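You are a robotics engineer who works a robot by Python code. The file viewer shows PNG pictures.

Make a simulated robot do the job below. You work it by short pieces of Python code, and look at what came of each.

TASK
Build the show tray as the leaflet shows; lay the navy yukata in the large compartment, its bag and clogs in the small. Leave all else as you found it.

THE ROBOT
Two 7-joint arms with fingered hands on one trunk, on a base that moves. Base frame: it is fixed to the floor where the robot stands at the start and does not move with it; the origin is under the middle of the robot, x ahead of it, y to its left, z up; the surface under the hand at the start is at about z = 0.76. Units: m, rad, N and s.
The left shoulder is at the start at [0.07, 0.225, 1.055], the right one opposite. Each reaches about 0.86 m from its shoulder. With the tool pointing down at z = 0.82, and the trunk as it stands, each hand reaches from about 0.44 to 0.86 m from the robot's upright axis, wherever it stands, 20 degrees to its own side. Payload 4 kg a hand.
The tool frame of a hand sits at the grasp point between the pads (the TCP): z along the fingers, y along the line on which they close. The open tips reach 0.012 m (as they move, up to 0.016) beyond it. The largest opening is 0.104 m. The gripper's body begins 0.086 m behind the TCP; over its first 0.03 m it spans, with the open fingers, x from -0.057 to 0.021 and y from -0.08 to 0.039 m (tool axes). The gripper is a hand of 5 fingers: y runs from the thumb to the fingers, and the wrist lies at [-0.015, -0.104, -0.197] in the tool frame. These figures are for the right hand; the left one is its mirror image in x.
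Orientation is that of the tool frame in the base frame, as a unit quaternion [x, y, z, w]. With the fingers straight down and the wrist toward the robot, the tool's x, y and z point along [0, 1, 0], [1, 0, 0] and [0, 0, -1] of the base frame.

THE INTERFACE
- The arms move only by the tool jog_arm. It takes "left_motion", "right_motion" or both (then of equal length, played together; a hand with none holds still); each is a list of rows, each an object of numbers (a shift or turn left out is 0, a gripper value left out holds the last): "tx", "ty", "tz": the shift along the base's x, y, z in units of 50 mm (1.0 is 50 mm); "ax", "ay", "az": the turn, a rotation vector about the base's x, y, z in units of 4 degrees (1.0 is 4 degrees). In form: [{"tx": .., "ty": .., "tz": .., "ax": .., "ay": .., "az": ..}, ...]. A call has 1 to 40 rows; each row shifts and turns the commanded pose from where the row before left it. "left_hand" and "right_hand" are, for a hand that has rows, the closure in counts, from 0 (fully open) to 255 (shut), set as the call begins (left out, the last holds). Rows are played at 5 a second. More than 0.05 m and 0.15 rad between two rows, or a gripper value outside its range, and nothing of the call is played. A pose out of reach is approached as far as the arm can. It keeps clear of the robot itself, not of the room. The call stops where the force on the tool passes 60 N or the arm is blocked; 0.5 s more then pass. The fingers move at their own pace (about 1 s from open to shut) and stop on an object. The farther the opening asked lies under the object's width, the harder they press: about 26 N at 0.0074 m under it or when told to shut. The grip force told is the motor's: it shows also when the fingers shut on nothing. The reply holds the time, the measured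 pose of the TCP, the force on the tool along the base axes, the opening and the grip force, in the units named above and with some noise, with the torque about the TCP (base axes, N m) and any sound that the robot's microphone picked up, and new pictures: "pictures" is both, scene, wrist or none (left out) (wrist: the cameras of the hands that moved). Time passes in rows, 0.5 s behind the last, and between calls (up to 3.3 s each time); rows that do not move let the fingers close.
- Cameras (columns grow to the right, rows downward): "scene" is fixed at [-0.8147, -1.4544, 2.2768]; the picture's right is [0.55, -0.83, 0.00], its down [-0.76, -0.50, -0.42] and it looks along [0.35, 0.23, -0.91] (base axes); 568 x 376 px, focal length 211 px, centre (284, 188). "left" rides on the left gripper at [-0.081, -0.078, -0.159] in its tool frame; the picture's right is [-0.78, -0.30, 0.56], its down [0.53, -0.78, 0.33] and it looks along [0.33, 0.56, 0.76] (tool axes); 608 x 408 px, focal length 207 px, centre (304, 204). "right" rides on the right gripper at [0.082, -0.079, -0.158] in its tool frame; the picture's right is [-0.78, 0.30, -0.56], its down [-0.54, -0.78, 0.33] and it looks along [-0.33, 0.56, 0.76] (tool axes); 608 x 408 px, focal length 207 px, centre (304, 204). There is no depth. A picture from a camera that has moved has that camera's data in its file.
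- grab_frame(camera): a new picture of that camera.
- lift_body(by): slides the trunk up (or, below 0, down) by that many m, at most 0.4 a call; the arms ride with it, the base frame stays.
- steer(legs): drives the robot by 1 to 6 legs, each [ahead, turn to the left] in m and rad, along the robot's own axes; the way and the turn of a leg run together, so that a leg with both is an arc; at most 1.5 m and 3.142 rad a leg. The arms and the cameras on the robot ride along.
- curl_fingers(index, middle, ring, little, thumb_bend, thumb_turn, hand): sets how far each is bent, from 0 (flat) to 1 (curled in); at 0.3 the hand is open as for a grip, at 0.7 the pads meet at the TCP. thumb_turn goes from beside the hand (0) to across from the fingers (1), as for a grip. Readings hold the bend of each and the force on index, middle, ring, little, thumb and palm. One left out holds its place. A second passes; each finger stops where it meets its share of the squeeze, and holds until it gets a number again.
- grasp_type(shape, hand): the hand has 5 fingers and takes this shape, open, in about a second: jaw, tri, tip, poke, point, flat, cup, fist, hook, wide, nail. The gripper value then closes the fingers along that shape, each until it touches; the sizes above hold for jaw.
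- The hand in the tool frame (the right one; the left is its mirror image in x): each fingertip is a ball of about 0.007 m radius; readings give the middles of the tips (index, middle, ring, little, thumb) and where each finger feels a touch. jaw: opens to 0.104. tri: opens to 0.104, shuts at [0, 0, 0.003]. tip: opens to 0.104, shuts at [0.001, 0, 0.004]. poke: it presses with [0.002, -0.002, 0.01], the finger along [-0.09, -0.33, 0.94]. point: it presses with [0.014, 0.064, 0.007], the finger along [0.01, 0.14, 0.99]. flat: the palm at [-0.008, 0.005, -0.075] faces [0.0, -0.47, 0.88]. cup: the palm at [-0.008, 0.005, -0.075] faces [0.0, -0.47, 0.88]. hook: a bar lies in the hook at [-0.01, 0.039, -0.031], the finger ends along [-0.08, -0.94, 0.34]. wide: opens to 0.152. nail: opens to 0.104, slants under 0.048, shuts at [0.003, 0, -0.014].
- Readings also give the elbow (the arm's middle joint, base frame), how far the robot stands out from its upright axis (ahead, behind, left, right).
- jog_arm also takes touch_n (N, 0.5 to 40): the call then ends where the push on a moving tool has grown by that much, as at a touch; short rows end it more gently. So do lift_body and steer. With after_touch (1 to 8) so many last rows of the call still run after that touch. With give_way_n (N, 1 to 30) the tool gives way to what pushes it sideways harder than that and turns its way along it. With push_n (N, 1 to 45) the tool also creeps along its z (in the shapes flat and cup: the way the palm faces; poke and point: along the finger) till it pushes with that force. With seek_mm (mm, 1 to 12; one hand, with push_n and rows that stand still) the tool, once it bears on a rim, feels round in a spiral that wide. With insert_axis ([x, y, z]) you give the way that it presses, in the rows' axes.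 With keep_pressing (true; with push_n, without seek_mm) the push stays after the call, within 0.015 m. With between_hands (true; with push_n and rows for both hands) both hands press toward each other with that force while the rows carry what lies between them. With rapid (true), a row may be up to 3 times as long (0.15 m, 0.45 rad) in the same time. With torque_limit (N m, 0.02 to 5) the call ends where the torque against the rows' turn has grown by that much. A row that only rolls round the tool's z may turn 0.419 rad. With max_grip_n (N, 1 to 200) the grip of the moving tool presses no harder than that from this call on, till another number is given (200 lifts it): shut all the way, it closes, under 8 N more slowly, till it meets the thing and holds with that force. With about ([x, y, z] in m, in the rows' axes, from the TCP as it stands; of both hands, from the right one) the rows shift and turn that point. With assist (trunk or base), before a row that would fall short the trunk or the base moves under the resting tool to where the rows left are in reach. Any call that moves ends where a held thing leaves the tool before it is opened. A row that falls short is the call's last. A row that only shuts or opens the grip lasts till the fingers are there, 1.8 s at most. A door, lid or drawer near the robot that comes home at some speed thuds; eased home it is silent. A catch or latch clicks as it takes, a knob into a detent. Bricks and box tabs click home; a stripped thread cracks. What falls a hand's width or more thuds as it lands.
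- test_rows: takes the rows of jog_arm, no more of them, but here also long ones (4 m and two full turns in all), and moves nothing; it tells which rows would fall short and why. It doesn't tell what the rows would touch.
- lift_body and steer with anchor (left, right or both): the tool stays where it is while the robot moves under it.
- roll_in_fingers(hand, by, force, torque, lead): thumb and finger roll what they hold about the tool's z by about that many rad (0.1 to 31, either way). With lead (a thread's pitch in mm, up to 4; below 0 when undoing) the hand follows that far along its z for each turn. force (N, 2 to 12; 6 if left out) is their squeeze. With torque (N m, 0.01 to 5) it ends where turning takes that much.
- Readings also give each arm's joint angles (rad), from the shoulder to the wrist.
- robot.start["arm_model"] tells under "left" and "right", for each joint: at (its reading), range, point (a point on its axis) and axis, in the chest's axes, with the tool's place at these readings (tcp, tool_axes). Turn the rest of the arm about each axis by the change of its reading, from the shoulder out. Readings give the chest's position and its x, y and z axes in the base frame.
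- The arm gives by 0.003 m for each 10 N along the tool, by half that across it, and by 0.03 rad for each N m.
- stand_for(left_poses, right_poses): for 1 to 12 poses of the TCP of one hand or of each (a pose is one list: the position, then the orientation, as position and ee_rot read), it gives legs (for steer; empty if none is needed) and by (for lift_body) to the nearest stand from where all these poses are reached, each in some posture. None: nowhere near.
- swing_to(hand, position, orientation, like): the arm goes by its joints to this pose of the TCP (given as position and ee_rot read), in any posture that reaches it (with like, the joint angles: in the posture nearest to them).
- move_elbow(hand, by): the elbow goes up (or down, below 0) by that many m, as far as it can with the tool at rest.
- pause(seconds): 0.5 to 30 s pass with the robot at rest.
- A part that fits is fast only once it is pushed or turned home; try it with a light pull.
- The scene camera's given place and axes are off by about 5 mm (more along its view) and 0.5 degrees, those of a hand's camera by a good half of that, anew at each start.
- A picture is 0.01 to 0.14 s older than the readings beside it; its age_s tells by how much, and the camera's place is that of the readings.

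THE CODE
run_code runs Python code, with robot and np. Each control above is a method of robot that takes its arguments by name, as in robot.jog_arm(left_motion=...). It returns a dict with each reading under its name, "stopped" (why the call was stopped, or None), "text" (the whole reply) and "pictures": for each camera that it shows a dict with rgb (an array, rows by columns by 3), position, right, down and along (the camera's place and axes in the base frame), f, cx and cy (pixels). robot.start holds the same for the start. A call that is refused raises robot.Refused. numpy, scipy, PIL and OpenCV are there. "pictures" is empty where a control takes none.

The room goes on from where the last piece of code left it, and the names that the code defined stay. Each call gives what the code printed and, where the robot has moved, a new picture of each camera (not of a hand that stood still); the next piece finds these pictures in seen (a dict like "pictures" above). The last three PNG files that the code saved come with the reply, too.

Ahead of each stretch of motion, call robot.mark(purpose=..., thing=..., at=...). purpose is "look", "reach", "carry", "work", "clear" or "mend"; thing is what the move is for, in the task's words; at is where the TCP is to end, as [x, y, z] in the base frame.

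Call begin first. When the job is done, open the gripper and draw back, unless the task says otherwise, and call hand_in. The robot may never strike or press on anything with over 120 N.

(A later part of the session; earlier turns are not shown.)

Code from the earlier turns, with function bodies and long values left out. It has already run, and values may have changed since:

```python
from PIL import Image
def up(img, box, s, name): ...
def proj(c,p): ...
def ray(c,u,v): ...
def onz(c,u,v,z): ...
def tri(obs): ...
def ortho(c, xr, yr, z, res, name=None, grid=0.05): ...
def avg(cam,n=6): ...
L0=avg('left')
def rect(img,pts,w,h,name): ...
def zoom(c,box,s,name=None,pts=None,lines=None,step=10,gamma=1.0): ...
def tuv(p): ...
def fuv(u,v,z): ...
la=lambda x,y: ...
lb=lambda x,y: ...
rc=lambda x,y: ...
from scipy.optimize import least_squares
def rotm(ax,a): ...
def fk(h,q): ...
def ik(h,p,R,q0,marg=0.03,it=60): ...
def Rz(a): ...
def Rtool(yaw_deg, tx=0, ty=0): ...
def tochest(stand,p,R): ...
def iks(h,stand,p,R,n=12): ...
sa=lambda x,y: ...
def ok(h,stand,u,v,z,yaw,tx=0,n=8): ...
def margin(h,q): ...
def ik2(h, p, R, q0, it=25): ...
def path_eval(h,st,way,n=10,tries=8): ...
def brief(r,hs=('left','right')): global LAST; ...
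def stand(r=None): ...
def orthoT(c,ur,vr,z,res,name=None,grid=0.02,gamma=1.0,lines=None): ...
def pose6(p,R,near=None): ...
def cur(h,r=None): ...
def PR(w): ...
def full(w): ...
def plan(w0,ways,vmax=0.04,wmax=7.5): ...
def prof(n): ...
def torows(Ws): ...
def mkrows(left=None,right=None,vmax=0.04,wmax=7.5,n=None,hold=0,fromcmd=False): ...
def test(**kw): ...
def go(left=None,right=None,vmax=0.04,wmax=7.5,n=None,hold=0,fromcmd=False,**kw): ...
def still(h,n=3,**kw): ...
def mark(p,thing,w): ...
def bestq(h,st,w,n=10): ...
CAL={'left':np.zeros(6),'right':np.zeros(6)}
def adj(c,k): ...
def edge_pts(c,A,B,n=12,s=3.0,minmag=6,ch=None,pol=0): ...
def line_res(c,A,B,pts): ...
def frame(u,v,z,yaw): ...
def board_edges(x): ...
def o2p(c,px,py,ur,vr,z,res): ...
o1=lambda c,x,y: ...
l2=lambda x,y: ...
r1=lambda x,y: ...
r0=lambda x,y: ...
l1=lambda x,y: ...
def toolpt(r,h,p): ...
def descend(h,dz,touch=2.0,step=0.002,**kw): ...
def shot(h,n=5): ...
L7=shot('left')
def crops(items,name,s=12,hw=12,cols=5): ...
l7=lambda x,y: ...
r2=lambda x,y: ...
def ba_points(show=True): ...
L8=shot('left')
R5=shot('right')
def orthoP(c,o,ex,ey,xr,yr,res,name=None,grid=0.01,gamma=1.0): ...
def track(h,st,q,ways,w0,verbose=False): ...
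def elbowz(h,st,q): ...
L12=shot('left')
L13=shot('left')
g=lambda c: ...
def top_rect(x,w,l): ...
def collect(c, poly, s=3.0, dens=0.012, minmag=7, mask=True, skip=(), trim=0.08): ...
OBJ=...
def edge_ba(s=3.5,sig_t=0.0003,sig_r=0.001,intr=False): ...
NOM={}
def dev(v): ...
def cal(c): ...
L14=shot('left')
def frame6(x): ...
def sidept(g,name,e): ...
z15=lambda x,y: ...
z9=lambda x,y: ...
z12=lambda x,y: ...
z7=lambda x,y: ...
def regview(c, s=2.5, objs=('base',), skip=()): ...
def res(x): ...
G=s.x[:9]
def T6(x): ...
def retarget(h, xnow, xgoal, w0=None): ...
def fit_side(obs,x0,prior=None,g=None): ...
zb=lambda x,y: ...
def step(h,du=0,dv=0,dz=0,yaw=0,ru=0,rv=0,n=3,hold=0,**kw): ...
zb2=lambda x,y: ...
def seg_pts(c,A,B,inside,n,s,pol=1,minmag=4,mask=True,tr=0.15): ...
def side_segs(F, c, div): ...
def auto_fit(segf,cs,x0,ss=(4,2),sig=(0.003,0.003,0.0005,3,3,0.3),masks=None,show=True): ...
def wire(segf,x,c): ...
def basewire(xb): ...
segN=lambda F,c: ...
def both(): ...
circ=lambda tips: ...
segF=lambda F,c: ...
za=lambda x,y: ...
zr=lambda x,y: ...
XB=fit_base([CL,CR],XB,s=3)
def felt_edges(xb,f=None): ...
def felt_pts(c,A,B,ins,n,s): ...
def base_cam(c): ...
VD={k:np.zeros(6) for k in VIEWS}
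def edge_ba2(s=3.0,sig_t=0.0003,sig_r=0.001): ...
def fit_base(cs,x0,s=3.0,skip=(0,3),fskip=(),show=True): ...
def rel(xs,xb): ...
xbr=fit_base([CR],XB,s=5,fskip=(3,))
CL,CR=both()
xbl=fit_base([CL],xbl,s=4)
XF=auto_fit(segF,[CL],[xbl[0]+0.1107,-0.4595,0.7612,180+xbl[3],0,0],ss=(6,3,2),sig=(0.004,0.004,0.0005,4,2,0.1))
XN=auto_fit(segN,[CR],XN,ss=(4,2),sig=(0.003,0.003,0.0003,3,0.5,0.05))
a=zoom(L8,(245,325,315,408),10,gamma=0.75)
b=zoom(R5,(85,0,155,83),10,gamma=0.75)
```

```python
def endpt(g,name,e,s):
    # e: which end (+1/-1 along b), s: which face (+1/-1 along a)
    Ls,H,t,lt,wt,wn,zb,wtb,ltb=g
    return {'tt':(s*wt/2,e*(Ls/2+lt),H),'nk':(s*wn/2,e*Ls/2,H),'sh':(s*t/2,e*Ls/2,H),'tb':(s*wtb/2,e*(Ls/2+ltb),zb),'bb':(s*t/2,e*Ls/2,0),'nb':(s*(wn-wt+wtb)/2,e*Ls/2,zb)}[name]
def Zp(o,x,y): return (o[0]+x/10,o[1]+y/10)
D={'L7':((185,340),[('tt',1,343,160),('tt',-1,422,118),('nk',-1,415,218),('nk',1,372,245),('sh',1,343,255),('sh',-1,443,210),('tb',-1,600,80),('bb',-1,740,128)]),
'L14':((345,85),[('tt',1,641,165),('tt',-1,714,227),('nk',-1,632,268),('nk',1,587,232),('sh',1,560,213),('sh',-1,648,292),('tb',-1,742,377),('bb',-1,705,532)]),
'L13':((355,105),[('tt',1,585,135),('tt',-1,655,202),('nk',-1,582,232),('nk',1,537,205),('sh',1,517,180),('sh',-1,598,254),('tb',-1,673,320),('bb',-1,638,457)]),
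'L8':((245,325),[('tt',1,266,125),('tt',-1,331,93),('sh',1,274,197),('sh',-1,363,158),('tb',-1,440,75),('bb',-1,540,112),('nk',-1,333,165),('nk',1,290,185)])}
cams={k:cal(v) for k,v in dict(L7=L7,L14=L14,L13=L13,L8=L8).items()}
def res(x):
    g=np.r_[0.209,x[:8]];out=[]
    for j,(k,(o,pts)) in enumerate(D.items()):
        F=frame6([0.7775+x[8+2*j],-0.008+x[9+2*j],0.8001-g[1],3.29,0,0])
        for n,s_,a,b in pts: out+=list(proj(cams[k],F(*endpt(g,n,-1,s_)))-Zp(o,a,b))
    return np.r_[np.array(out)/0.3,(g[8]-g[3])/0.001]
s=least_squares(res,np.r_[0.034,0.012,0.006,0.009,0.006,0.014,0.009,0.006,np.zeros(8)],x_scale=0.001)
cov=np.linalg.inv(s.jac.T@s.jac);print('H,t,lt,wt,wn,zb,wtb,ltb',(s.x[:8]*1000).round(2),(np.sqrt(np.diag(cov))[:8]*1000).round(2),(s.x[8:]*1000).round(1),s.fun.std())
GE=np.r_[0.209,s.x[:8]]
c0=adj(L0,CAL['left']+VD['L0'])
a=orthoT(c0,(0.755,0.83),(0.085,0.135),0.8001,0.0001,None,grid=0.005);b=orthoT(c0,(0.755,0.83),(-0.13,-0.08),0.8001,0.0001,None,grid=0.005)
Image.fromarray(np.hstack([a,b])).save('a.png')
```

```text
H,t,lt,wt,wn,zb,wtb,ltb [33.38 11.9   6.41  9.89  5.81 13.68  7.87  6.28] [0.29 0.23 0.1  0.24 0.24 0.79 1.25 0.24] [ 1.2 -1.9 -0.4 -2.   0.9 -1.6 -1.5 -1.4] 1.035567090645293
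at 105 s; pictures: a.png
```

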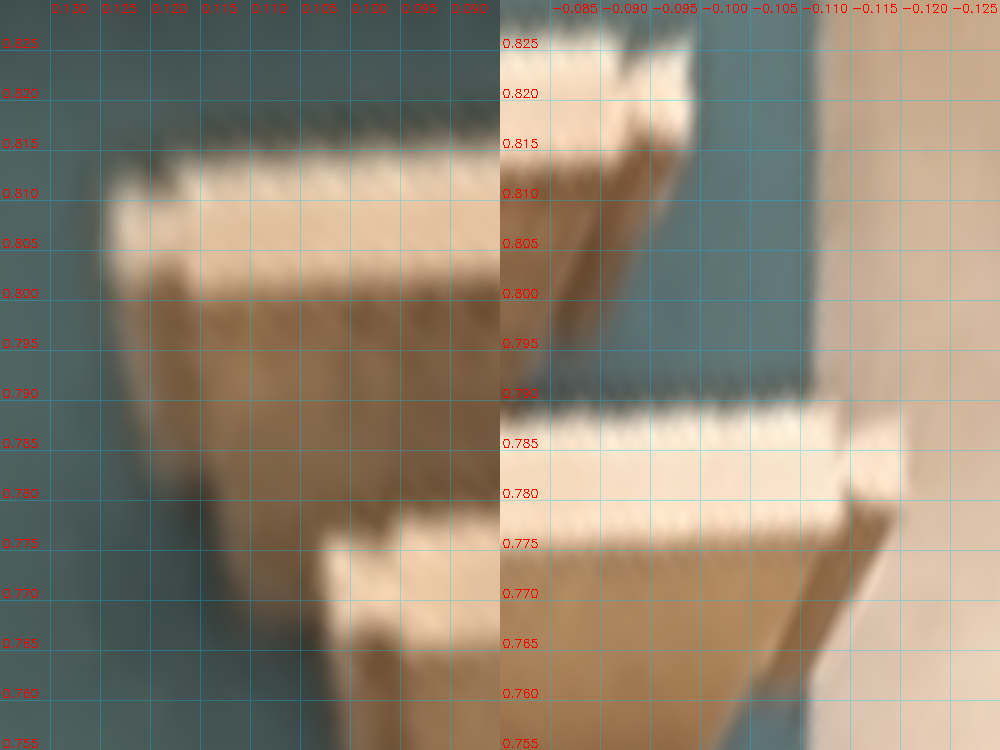

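```python
def handspheres(h,w):
    S=[(0,-0.014,0.003,7),(0,-0.024,-0.014,9),(0,-0.031,-0.03,10),(0,-0.036,-0.045,12),(0,-0.035,-0.072,19)]
    for x in (0.010,-0.009): S+=[(x,0.013,0.004,7),(x,0.023,-0.007,9),(x,0.035,-0.03,10),(x,0.032,-0.05,10),(x,0.028,-0.072,12)]
    for x in (-0.028,-0.045): S+=[(x,0.03,-0.04,10),(x,0.028,-0.072,12),(x,0.005,-0.05,10)]
    for t in np.linspace(0,1,4):
        for x in (0.003,-0.017,-0.037): S.append((x,0.012-0.07*t,-0.085-0.05*t,22))
    S+=[(-0.015,-0.075,-0.16,45),(-0.015,-0.104,-0.197,55),(0.082,-0.079,-0.158,25)]
    S=np.array(S,float);p,R=PR(full(np.array(w,float)))
    if h=='left': S[:,0]*=-1
    return p+S[:,:3]@R.T,S[:,3]/1000
def camat(h,w):
    p,R=PR(full(np.array(w,float)));M=R@NOM[h][1]
    return cal(dict(position=p+R@NOM[h][0],right=M[:,0],down=M[:,1],along=M[:,2],f=207.3,cx=304.,cy=204.,hand=h))
def clearance(a,b,S,Rr):
    d=b-a;t=np.clip((S-a)@d/(d@d),0,1);return (np.linalg.norm(a+t[:,None]*d-S,axis=1)-Rr).min()
def viewq(h,w,p,other):
    c=camat(h,w);z=(p-c['position'])@c['along']
    if z<0.05: return 0
    a=proj(c,p)
    if not(25<a[0]<583 and 25<a[1]<383): return 0
    S,Rr=handspheres(h,w)
    if clearance(c['position'],p,S[:-1],Rr[:-1])<0.008: return 0
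    if other is not None and clearance(c['position'],p,*other)<0.008: return 0
    return 207.3/z/1000
def search(h,st,q0,targets,other,box,n=6000,minz=0.80,seed=0):
    rg=np.random.default_rng(seed);out=[]
    for i in range(n):
        w=rg.uniform(box[0],box[1]);sc=[viewq(h,w,p,other) for p in targets]
        if min(sc)<=0: continue
        S,Rr=handspheres(h,w)
        if (S[:,2]-Rr).min()<minz: continue
        if (np.linalg.norm(S[:,None]-other[0][None],axis=2)-Rr[:,None]-other[1][None]).min()<0.04: continue
        out.append((min(sc),w,sc))
    out.sort(key=lambda t:-t[0]);res=[]
    for s_,w,sc in out:
        q,e=ik2(h,*tochest(st,*PR(w)),q0,it=60)
        if e<1e-3 and margin(h,q).min()>0.2 and q[3]>0.55: res.append((s_,w,sc,q))
        if len(res)>=8: break
    return res
st=stand();oth=handspheres('left',(0.598,-0.609,0.805,-90))
tg=[fuv(0.706,-0.609,0.797),fuv(0.490,-0.609,0.797)]
for s_,w,sc,q in search('right',st,np.array(LAST['right_joint angles']),tg,oth,([0.45,-0.85,0.80,-20,-35,-40],[0.75,-0.62,0.95,90,35,40]),n=20000): print(np.round(w,3),np.round(sc,2),q.round(2))
print([viewq('left',(0.598,-0.609,0.805,-90),p,None) for p in tg],proj(camat('left',(0.598,-0.609,0.805,-90)),np.array(tg)))
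```

```text
[  0.521  -0.758   0.82  -12.588 -14.416 -18.372] [0.97 2.45] [ 0.68  0.65 -0.78  1.55  0.39 -0.86  0.25]
[  0.53   -0.759   0.815  -1.808 -10.624 -25.388] [0.92 2.57] [ 0.74  0.66 -0.85  1.49  0.47 -0.81  0.02]
[  0.543  -0.766   0.827   5.695 -10.036 -39.396] [0.92 3.22] [ 0.73  0.64 -0.87  1.5   0.32 -0.76 -0.11]
[  0.529  -0.756   0.827 -10.987 -25.649 -18.432] [0.87 2.55] [ 0.53  0.63 -0.62  1.57  0.36 -0.63  0.13]
[  0.534  -0.735   0.873  -2.515 -18.955 -38.716] [0.82 2.24] [ 0.67  0.67 -0.81  1.71  0.18 -0.85  0.07]
[  0.514  -0.748   0.863 -13.961 -33.972 -16.49 ] [0.79 2.08] [ 0.4   0.64 -0.48  1.71  0.29 -0.57  0.17]
[  0.514  -0.764   0.821   0.931 -17.874 -23.943] [0.78 2.1 ] [ 0.63  0.74 -0.75  1.54  0.62 -0.63 -0.14]
[  0.476  -0.77    0.842 -18.104 -26.368  -3.284] [0.77 1.72] [ 0.41  0.77 -0.5   1.69  0.52 -0.62  0.32]
[0, np.float64(1.3011226322612874)] [[233.2737 289.8018]
 [420.648  178.1673]]
at 105 s; pictures: none, as the robot has not moved
```

```python
mark('clear','far long side of the show tray',(0.711,-0.454,0.835))
r=still('left',2,left_hand=200)
wl=[(0.711,-0.452,0.83,2.4,-4,8),(0.715,-0.36,0.865,2.6,-2,5),(0.765,-0.06,0.86,3.3),(0.7765,-0.0093,0.818,3.3)]
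wr=[(0.5425,-0.536,0.83,45),(0.535,-0.64,0.86,25,-5,-10),(0.53,-0.759,0.838,-2,-10,-25)]
test(left=wl,right=wr)
mark('reach','right end of the show tray',(0.7775,-0.0093,0.794))
r=go(left=wl,right=wr,vmax=0.04)
CL,CR=both();RV1=CR
tips=[toolpt(LAST,'left',p) for p in np.array(LAST['left_fingertips'])[[0,1,4]]]
orthoT(CL,(0.74,0.84),(-0.13,0.12),0.8001,0.0002,'a.png',grid=0.01,lines=circ(tips))
```

```text
t 106.7 stopped: None
  left uvz [ 0.7098 -0.4552  0.7868] yaw 2.4 zax [ 0.091  0.176 -0.98 ] F [ 0.   0.  -0.2] M [0.02 0.01 0.  ] gap 0.0236 grip 0.0 ff [0.0, 0.1, 0.0, 0.0, 0.0, 0.1]
  > right_touch: [[0.0103, 0.023, 0.0125], -, -, -, [0.0033, -0.0237, 0.0121]]
  > left joints allow a turn about the tool's z of: [2.094, -0.524]
16 rows: every row is in reach
left fingertips at the last pose, as now bent (base frame): [[0.776, -0.18, 0.813], [0.778, -0.162, 0.813], [0.757, -0.142, 0.874], [0.756, -0.131, 0.88], [0.74, -0.165, 0.814]]
right fingertips at the last pose, as now bent (base frame): [[0.383, -0.85, 0.827], [0.379, -0.865, 0.835], [0.375, -0.878, 0.845], [0.373, -0.887, 0.863], [0.34, -0.849, 0.824]]
t 110.9 stopped: None
  left uvz [ 0.7766 -0.0082  0.8172] yaw 3.0 zax [-0.006  0.005 -1.   ] F [ 0.9 -1.   0.1] M [-0.    0.05 -0.02] gap 0.0236 grip 0.1 ff [0.0, 0.0, 0.0, 0.0, 0.1, 0.0]
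  right uvz [ 0.5269 -0.7588  0.8295] yaw 2.6 zax [ 0.164 -0.42  -0.893] F [ 0.8  0.4 -0.2] M [-0.04 -0.02  0.  ] gap 0.0288 grip 0.0 ff [0.1, 0.0, 0.0, 0.0, 0.0, 0.0]
  > left joints allow a turn about the tool's z of: [0.524, -2.443]
  > right joints allow a turn about the tool's z of: [3.142, -2.094]
at 111 s; pictures: scene, right, left, a.png
```

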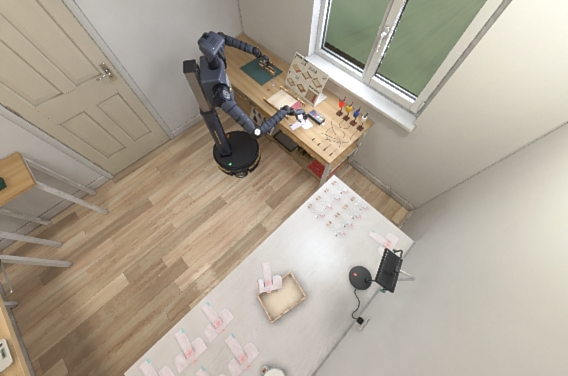

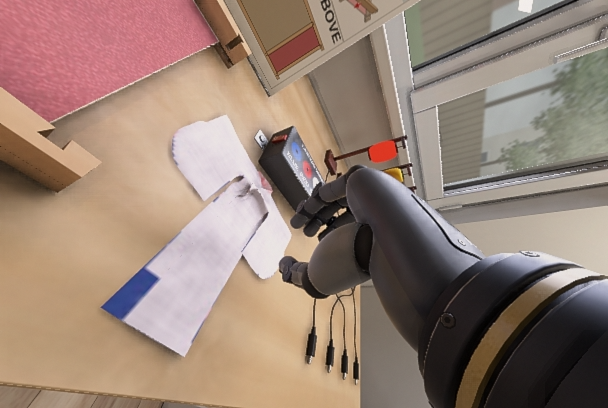

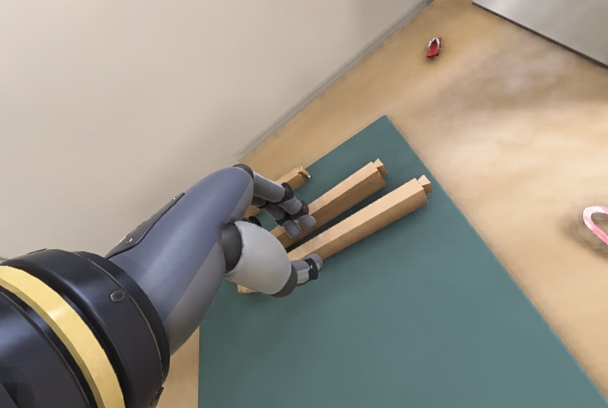

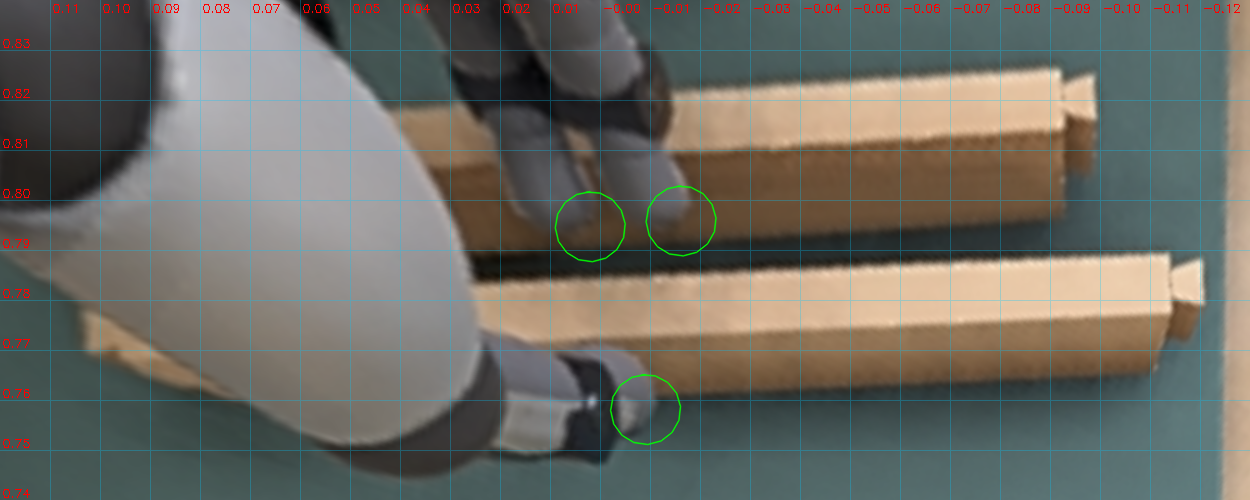

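```python
r=go(left=[(0.776,-0.0093,0.806,3.3),(0.776,-0.0093,0.7945,3.3)],vmax=0.005,touch_n=3,left_hand=206,max_grip_n=200)
r=go(left=[(0.7785,-0.0093,0.7945,3.3)],n=2,hold=2,left_hand=227)
print(r['left_fingertips'])
CL=cal(shot('left'))
orthoT(CL,(0.74,0.84),(-0.13,0.12),0.8001,0.0002,'a.png',grid=0.01)
xb=fit_base([RV1],[0.5986,-0.4565,0.7697,0.3],s=6,skip=(0,1,2,3),fskip=(3,))
xn=auto_fit(segN,[RV1],XN,ss=(8,4,2),sig=(0.003,0.003,0.0005,0.3,0.5,0.05));xf=auto_fit(segF,[RV1],np.r_[XF[:4],0,0],ss=(4,2),sig=(0.003,0.003,0.0005,0.3,0.5,0.05))
zoom(RV1,(0,0,280,210),5,'b.png',lines=wire(segN,xn,RV1)+wire(segF,xf,RV1)+basewire(xb))
```

```text
t 112.7 stopped: stopped in row 6 (left hand): the force on the tool changed by as much as was asked; the commanded pose now lies on the row's line, as far along as the tool got
  left uvz [ 0.7785 -0.0104  0.8022] yaw 2.9 zax [ 0.001 -0.006 -1.   ] F [-0.9  0.6 -0.6] M [-0.02  0.01  0.  ] gap 0.019 grip 0.1 ff [0.0, 0.0, 0.0, 0.0, 0.0, 0.1]
  > left joints allow a turn about the tool's z of: [0.524, -2.443]
  > stopped in row 6 (left hand): the force on the tool changed by as much as was asked; the commanded pose now lies on the row's line, as far along as the tool got
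t 114.0 stopped: None
  left uvz [ 0.7763 -0.0091  0.794 ] yaw 3.6 zax [ 0.001 -0.006 -1.   ] F [-0.5 -0.5  0. ] M [-0.01 -0.    0.03] gap 0.0117 grip 8.4 ff [4.5, 4.9, 0.0, 0.0, 9.6, 0.0]
  > left_touch: [[-0.0078, 0.0072, 0.003], [0.009, 0.0074, 0.0035], -, -, [-0.0002, -0.0054, 0.0013]]
  > left joints allow a turn about the tool's z of: [0.524, -2.618]
[[-0.0082, 0.0123, 0.003], [0.0094, 0.0125, 0.003], [0.0253, -0.0064, -0.0598], [0.0352, -0.0083, -0.0659], [-0.0015, -0.0097, 0.0021]]
base [ 0.5988 -0.4561  0.7697  0.4324] [(5, 19), (6, 1)] 0.08
fit [ 0.4886 -0.4602  0.7604  0.1902 -0.209  -0.1111] n 13 med 0.02
fit [  0.7101  -0.4589   0.7608 180.3924   0.0422  -0.0008] n 22 med 0.10
at 114 s; pictures: scene, left, a.png, b.png
```

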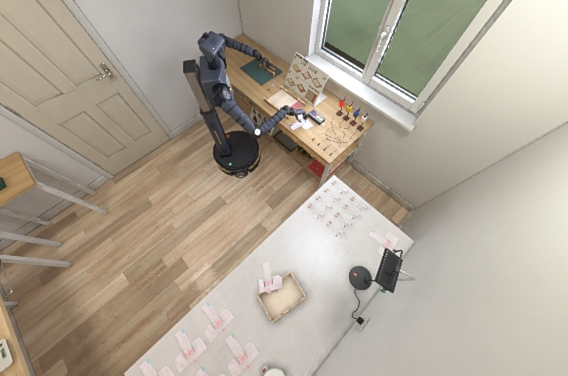

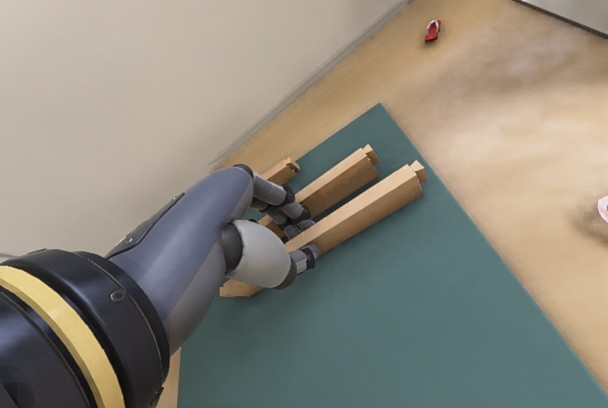

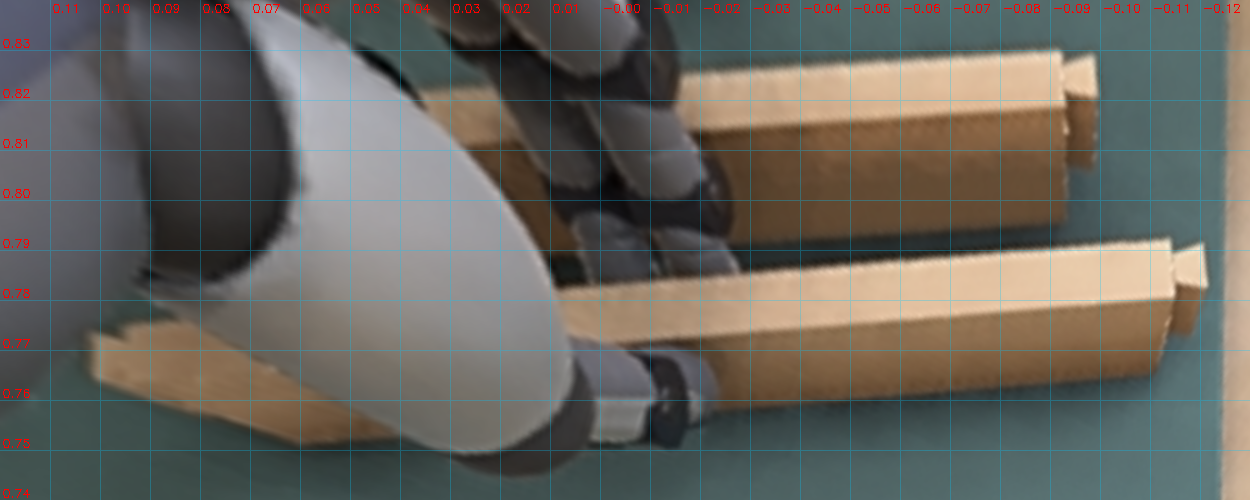

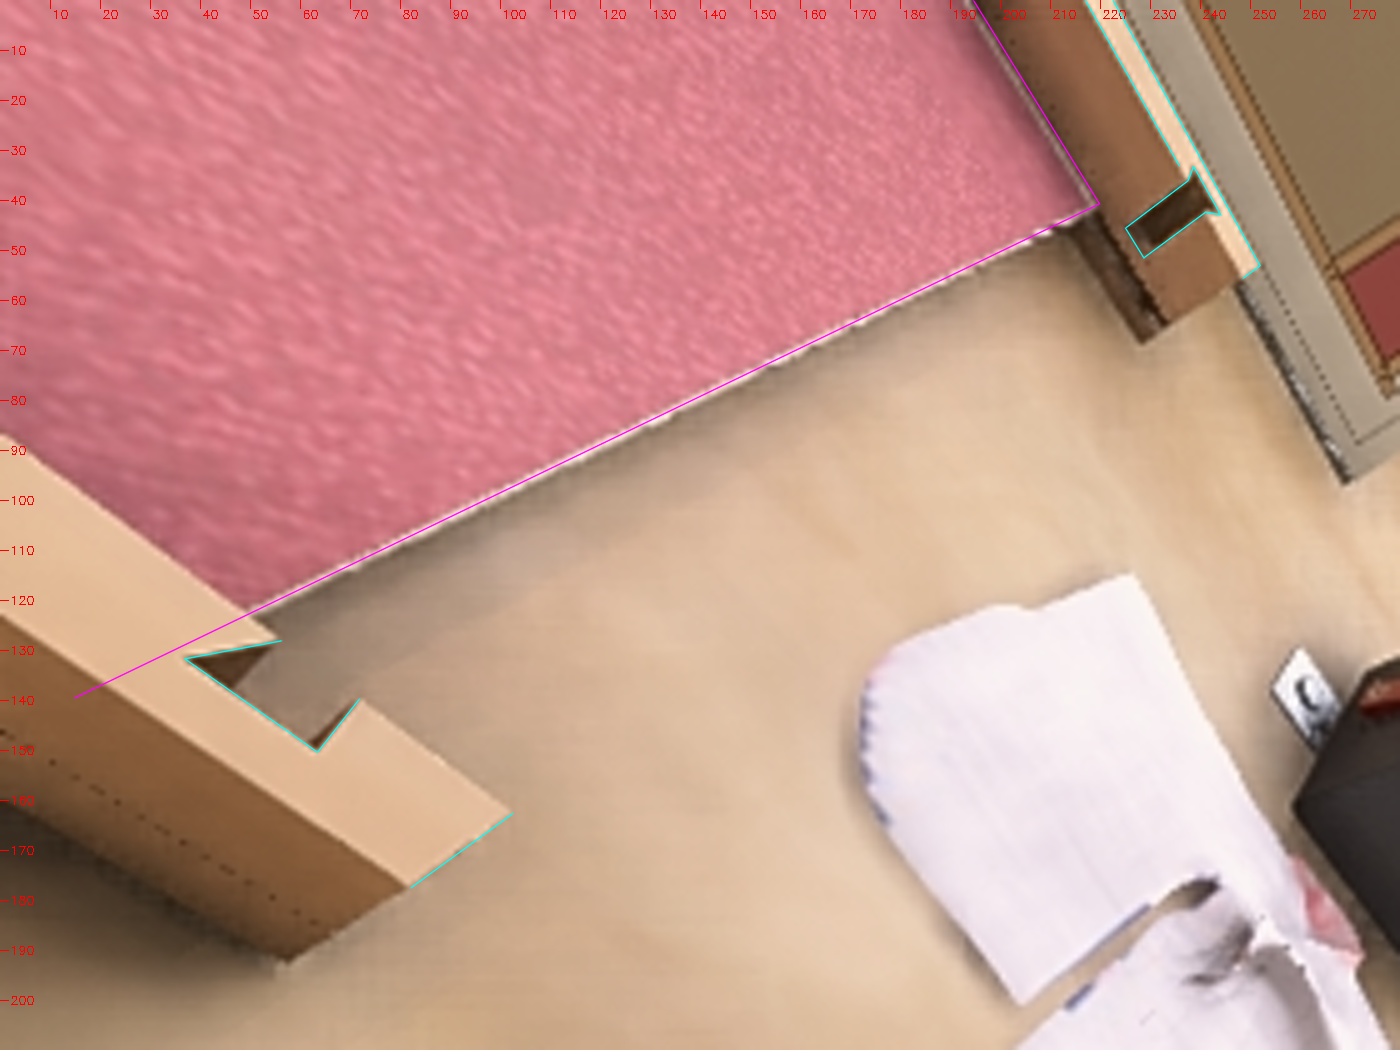

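```python
mark('carry','right end of the show tray',(0.60,-0.61,0.80))
r=go(left=[(0.776,-0.0092,0.812,3.6)],vmax=0.005)
CL=cal(shot('left'));orthoT(CL,(0.74,0.84),(-0.13,0.12),0.8001,0.0003,'a.png',grid=0.01)
wl=[(0.775,-0.012,0.85,2),(0.70,-0.2,0.875,-45),(0.612,-0.5,0.865,-88),(0.600,-0.610,0.833,-90.5)]
test(left=wl)
r=go(left=wl,vmax=0.035,wmax=6)
print(r['left_fingertips'],r['left_joint angles'])
CL,CR=both();Image.fromarray(CR['rgb']).save('b.png')
```

```text
t 115.7 stopped: None
  left uvz [ 0.7762 -0.0099  0.8115] yaw 3.7 zax [ 0.001  0.004 -1.   ] F [ 0.3  0.4 -1. ] M [-0.    0.02  0.01] gap 0.0111 grip 2.2 ff [0.2, 0.7, 0.1, 0.0, 1.0, 0.0]
  > left_touch: [-, [0.0082, 0.0062, 0.0042], -, -, [-0.0001, -0.0048, 0.0023]]
  > left joints allow a turn about the tool's z of: [0.524, -2.443]
21 rows: every row is in reach
left fingertips at the last pose, as now bent (base frame): [[0.452, -0.73, 0.83], [0.468, -0.733, 0.83], [0.488, -0.719, 0.895], [0.499, -0.72, 0.9], [0.465, -0.707, 0.831]]
t 120.9 stopped: None
  left uvz [ 0.6007 -0.6086  0.834 ] yaw -90.0 zax [ 0.008  0.003 -1.   ] F [0.2 0.6 0.3] M [-0.02 -0.01 -0.01] gap 0.0112 grip 0.4 ff [0.3, 0.4, 0.0, 0.0, 0.6, 0.1]
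  > left_touch: [-, [0.0089, 0.0064, 0.0042], -, -, [0.0007, -0.0058, 0.003]]
  > left joints allow a turn about the tool's z of: [0.349, -1.571]
[[-0.008, 0.013, 0.0038], [0.0085, 0.0122, 0.0032], [0.0247, -0.0071, -0.0561], [0.0356, -0.0086, -0.0635], [-0.0006, -0.0131, 0.0025]] [1.136, 0.023, -1.105, 0.869, 1.145, -0.986, -0.332]
at 121 s; pictures: scene, left, a.png, b.png
```

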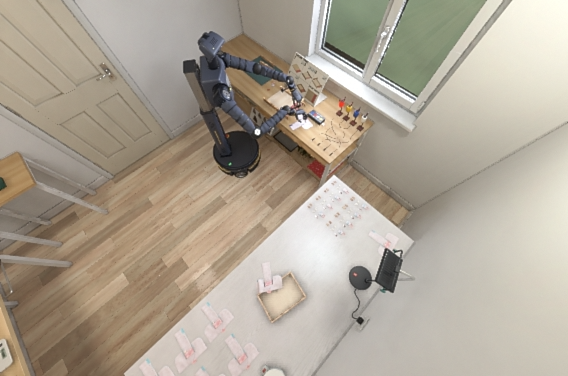

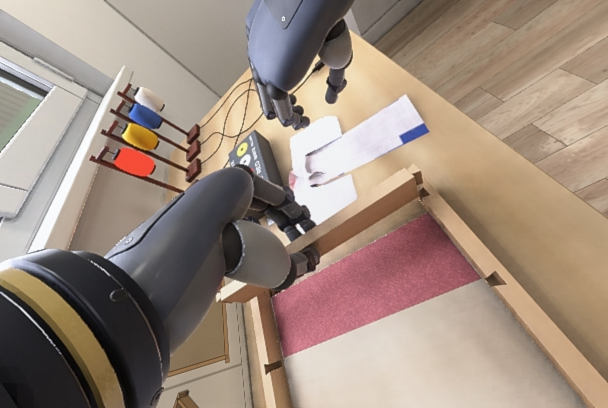

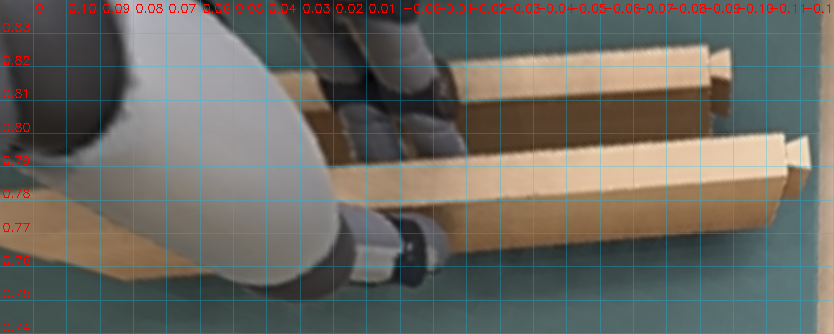

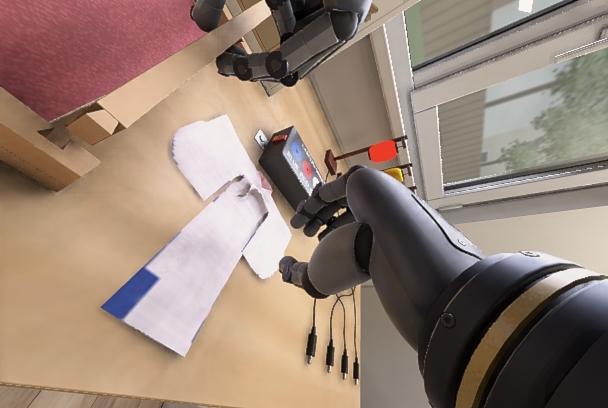

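```python
r=still('left',3,left_hand=255,max_grip_n=10)
print(r['left_fingertips'])
CL,CR=both()
zoom(CL,(370,140,470,240),10,'a.png',gamma=0.8)
zoom(CL,(205,255,305,355),10,'b.png',gamma=0.8)
zoom(CR,(0,0,310,200),4,'c.png',gamma=0.8)
```

```text
t 122.0 stopped: None
  left uvz [ 0.5991 -0.6089  0.834 ] yaw -90.6 zax [ 0.004  0.004 -1.   ] F [ 0.4  0.1 -1.1] M [ 0.   -0.01 -0.03] gap 0.0106 grip 10.5 ff [4.1, 4.1, 0.0, 0.0, 8.2, 0.0]
  > left_touch: [[-0.0095, 0.0067, 0.0034], [0.0098, 0.0053, 0.0032], -, -, [0.0001, -0.0043, 0.0027]]
  > left joints allow a turn about the tool's z of: [0.349, -1.571]
[[-0.0075, 0.0119, 0.0038], [0.009, 0.0123, 0.0029], [0.025, -0.0066, -0.0634], [0.0355, -0.0068, -0.068], [-0.0001, -0.0105, 0.0029]]
at 122 s; pictures: scene, a.png, b.png, c.png
```

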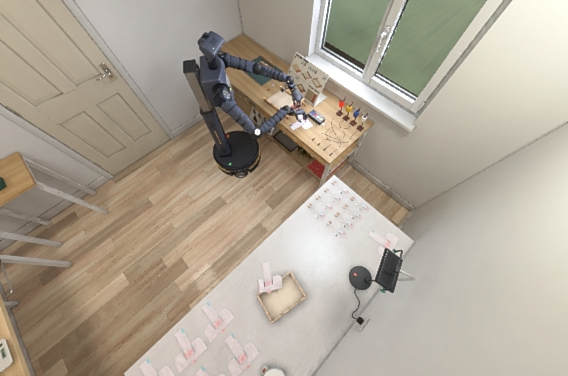

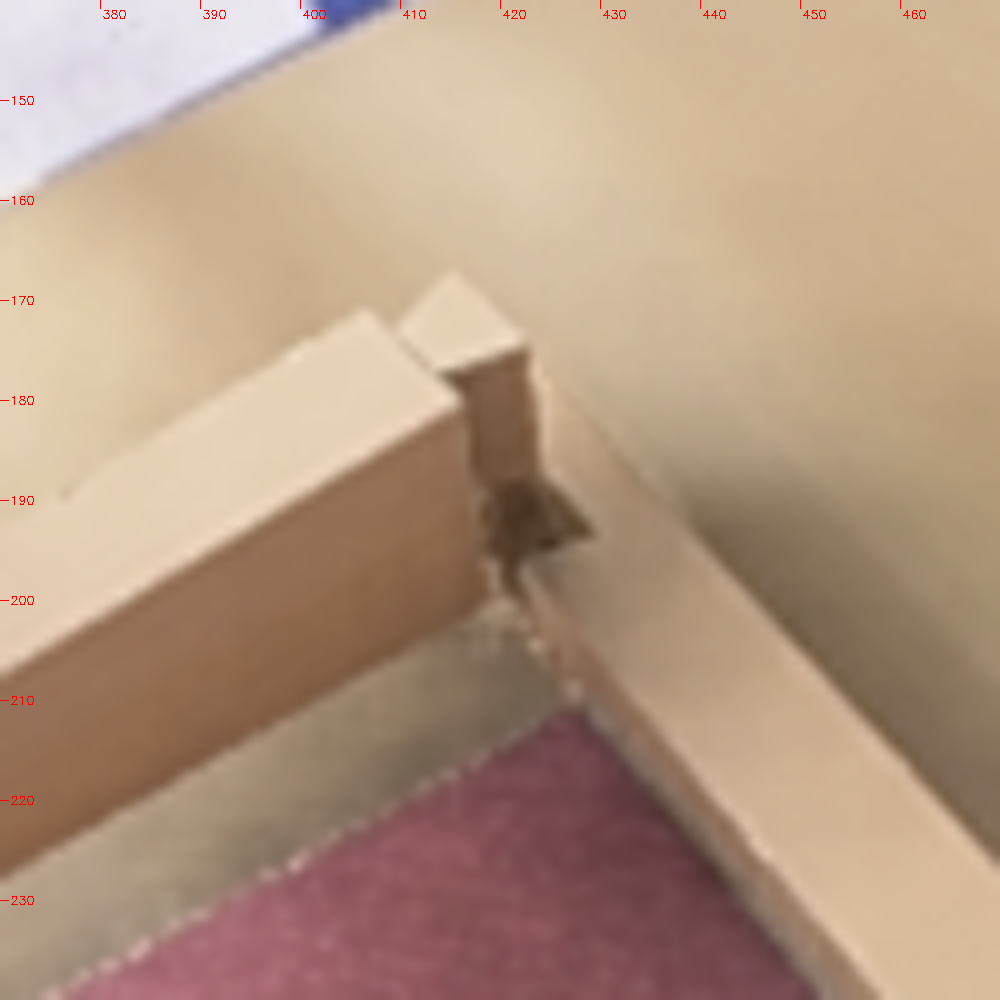

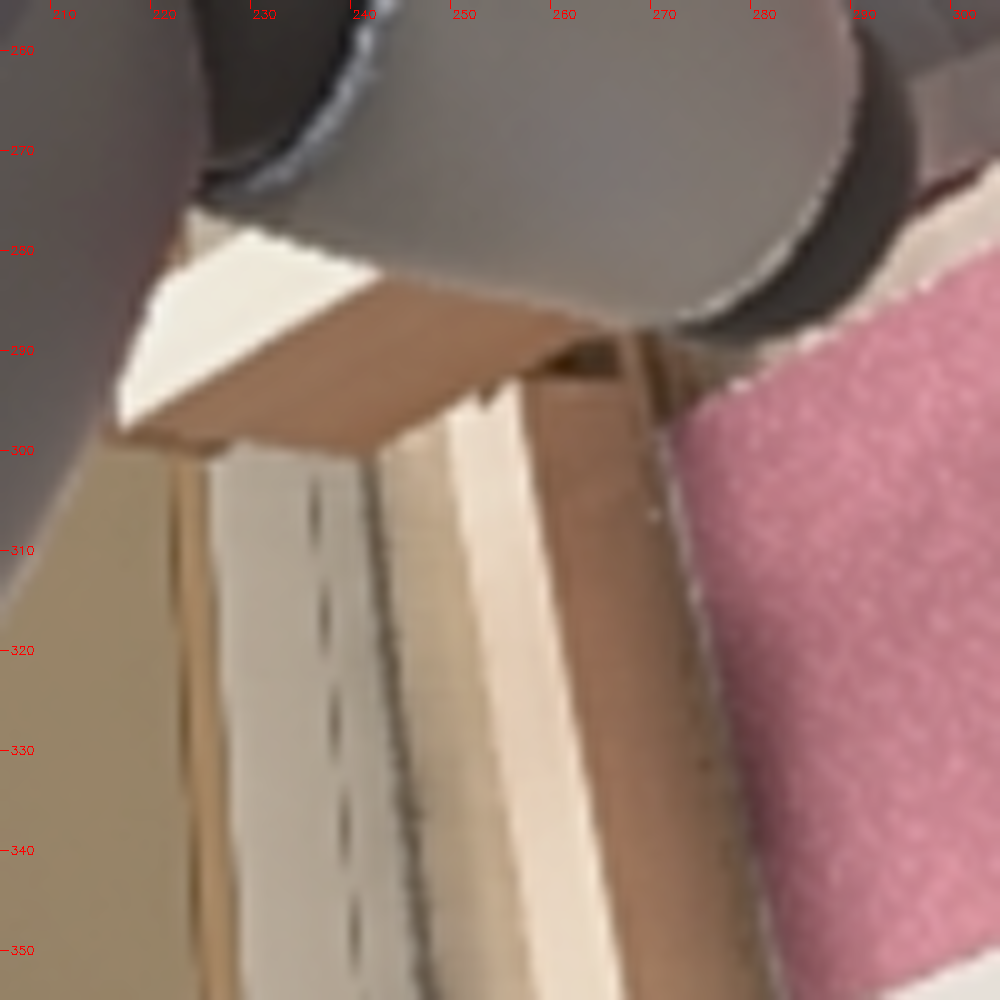

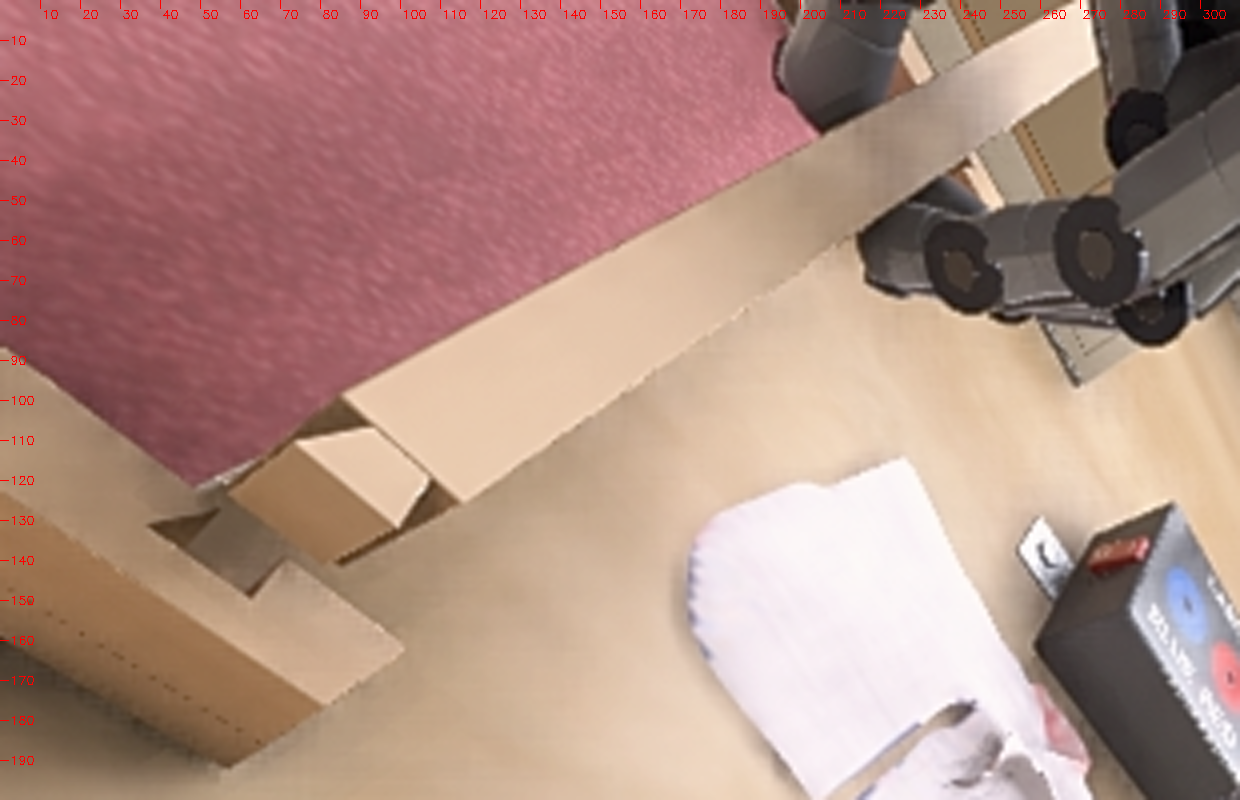

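```python
zoom(CR,(25,85,135,185),11,'a.png',gamma=0.8)
zoom(CL,(240,330,330,408),10,'b.png',gamma=0.8)
zoom(CL,(470,255,530,305),12,'c.png',gamma=0.8)
```

```text
at 122 s; pictures: a.png, b.png, c.png
```

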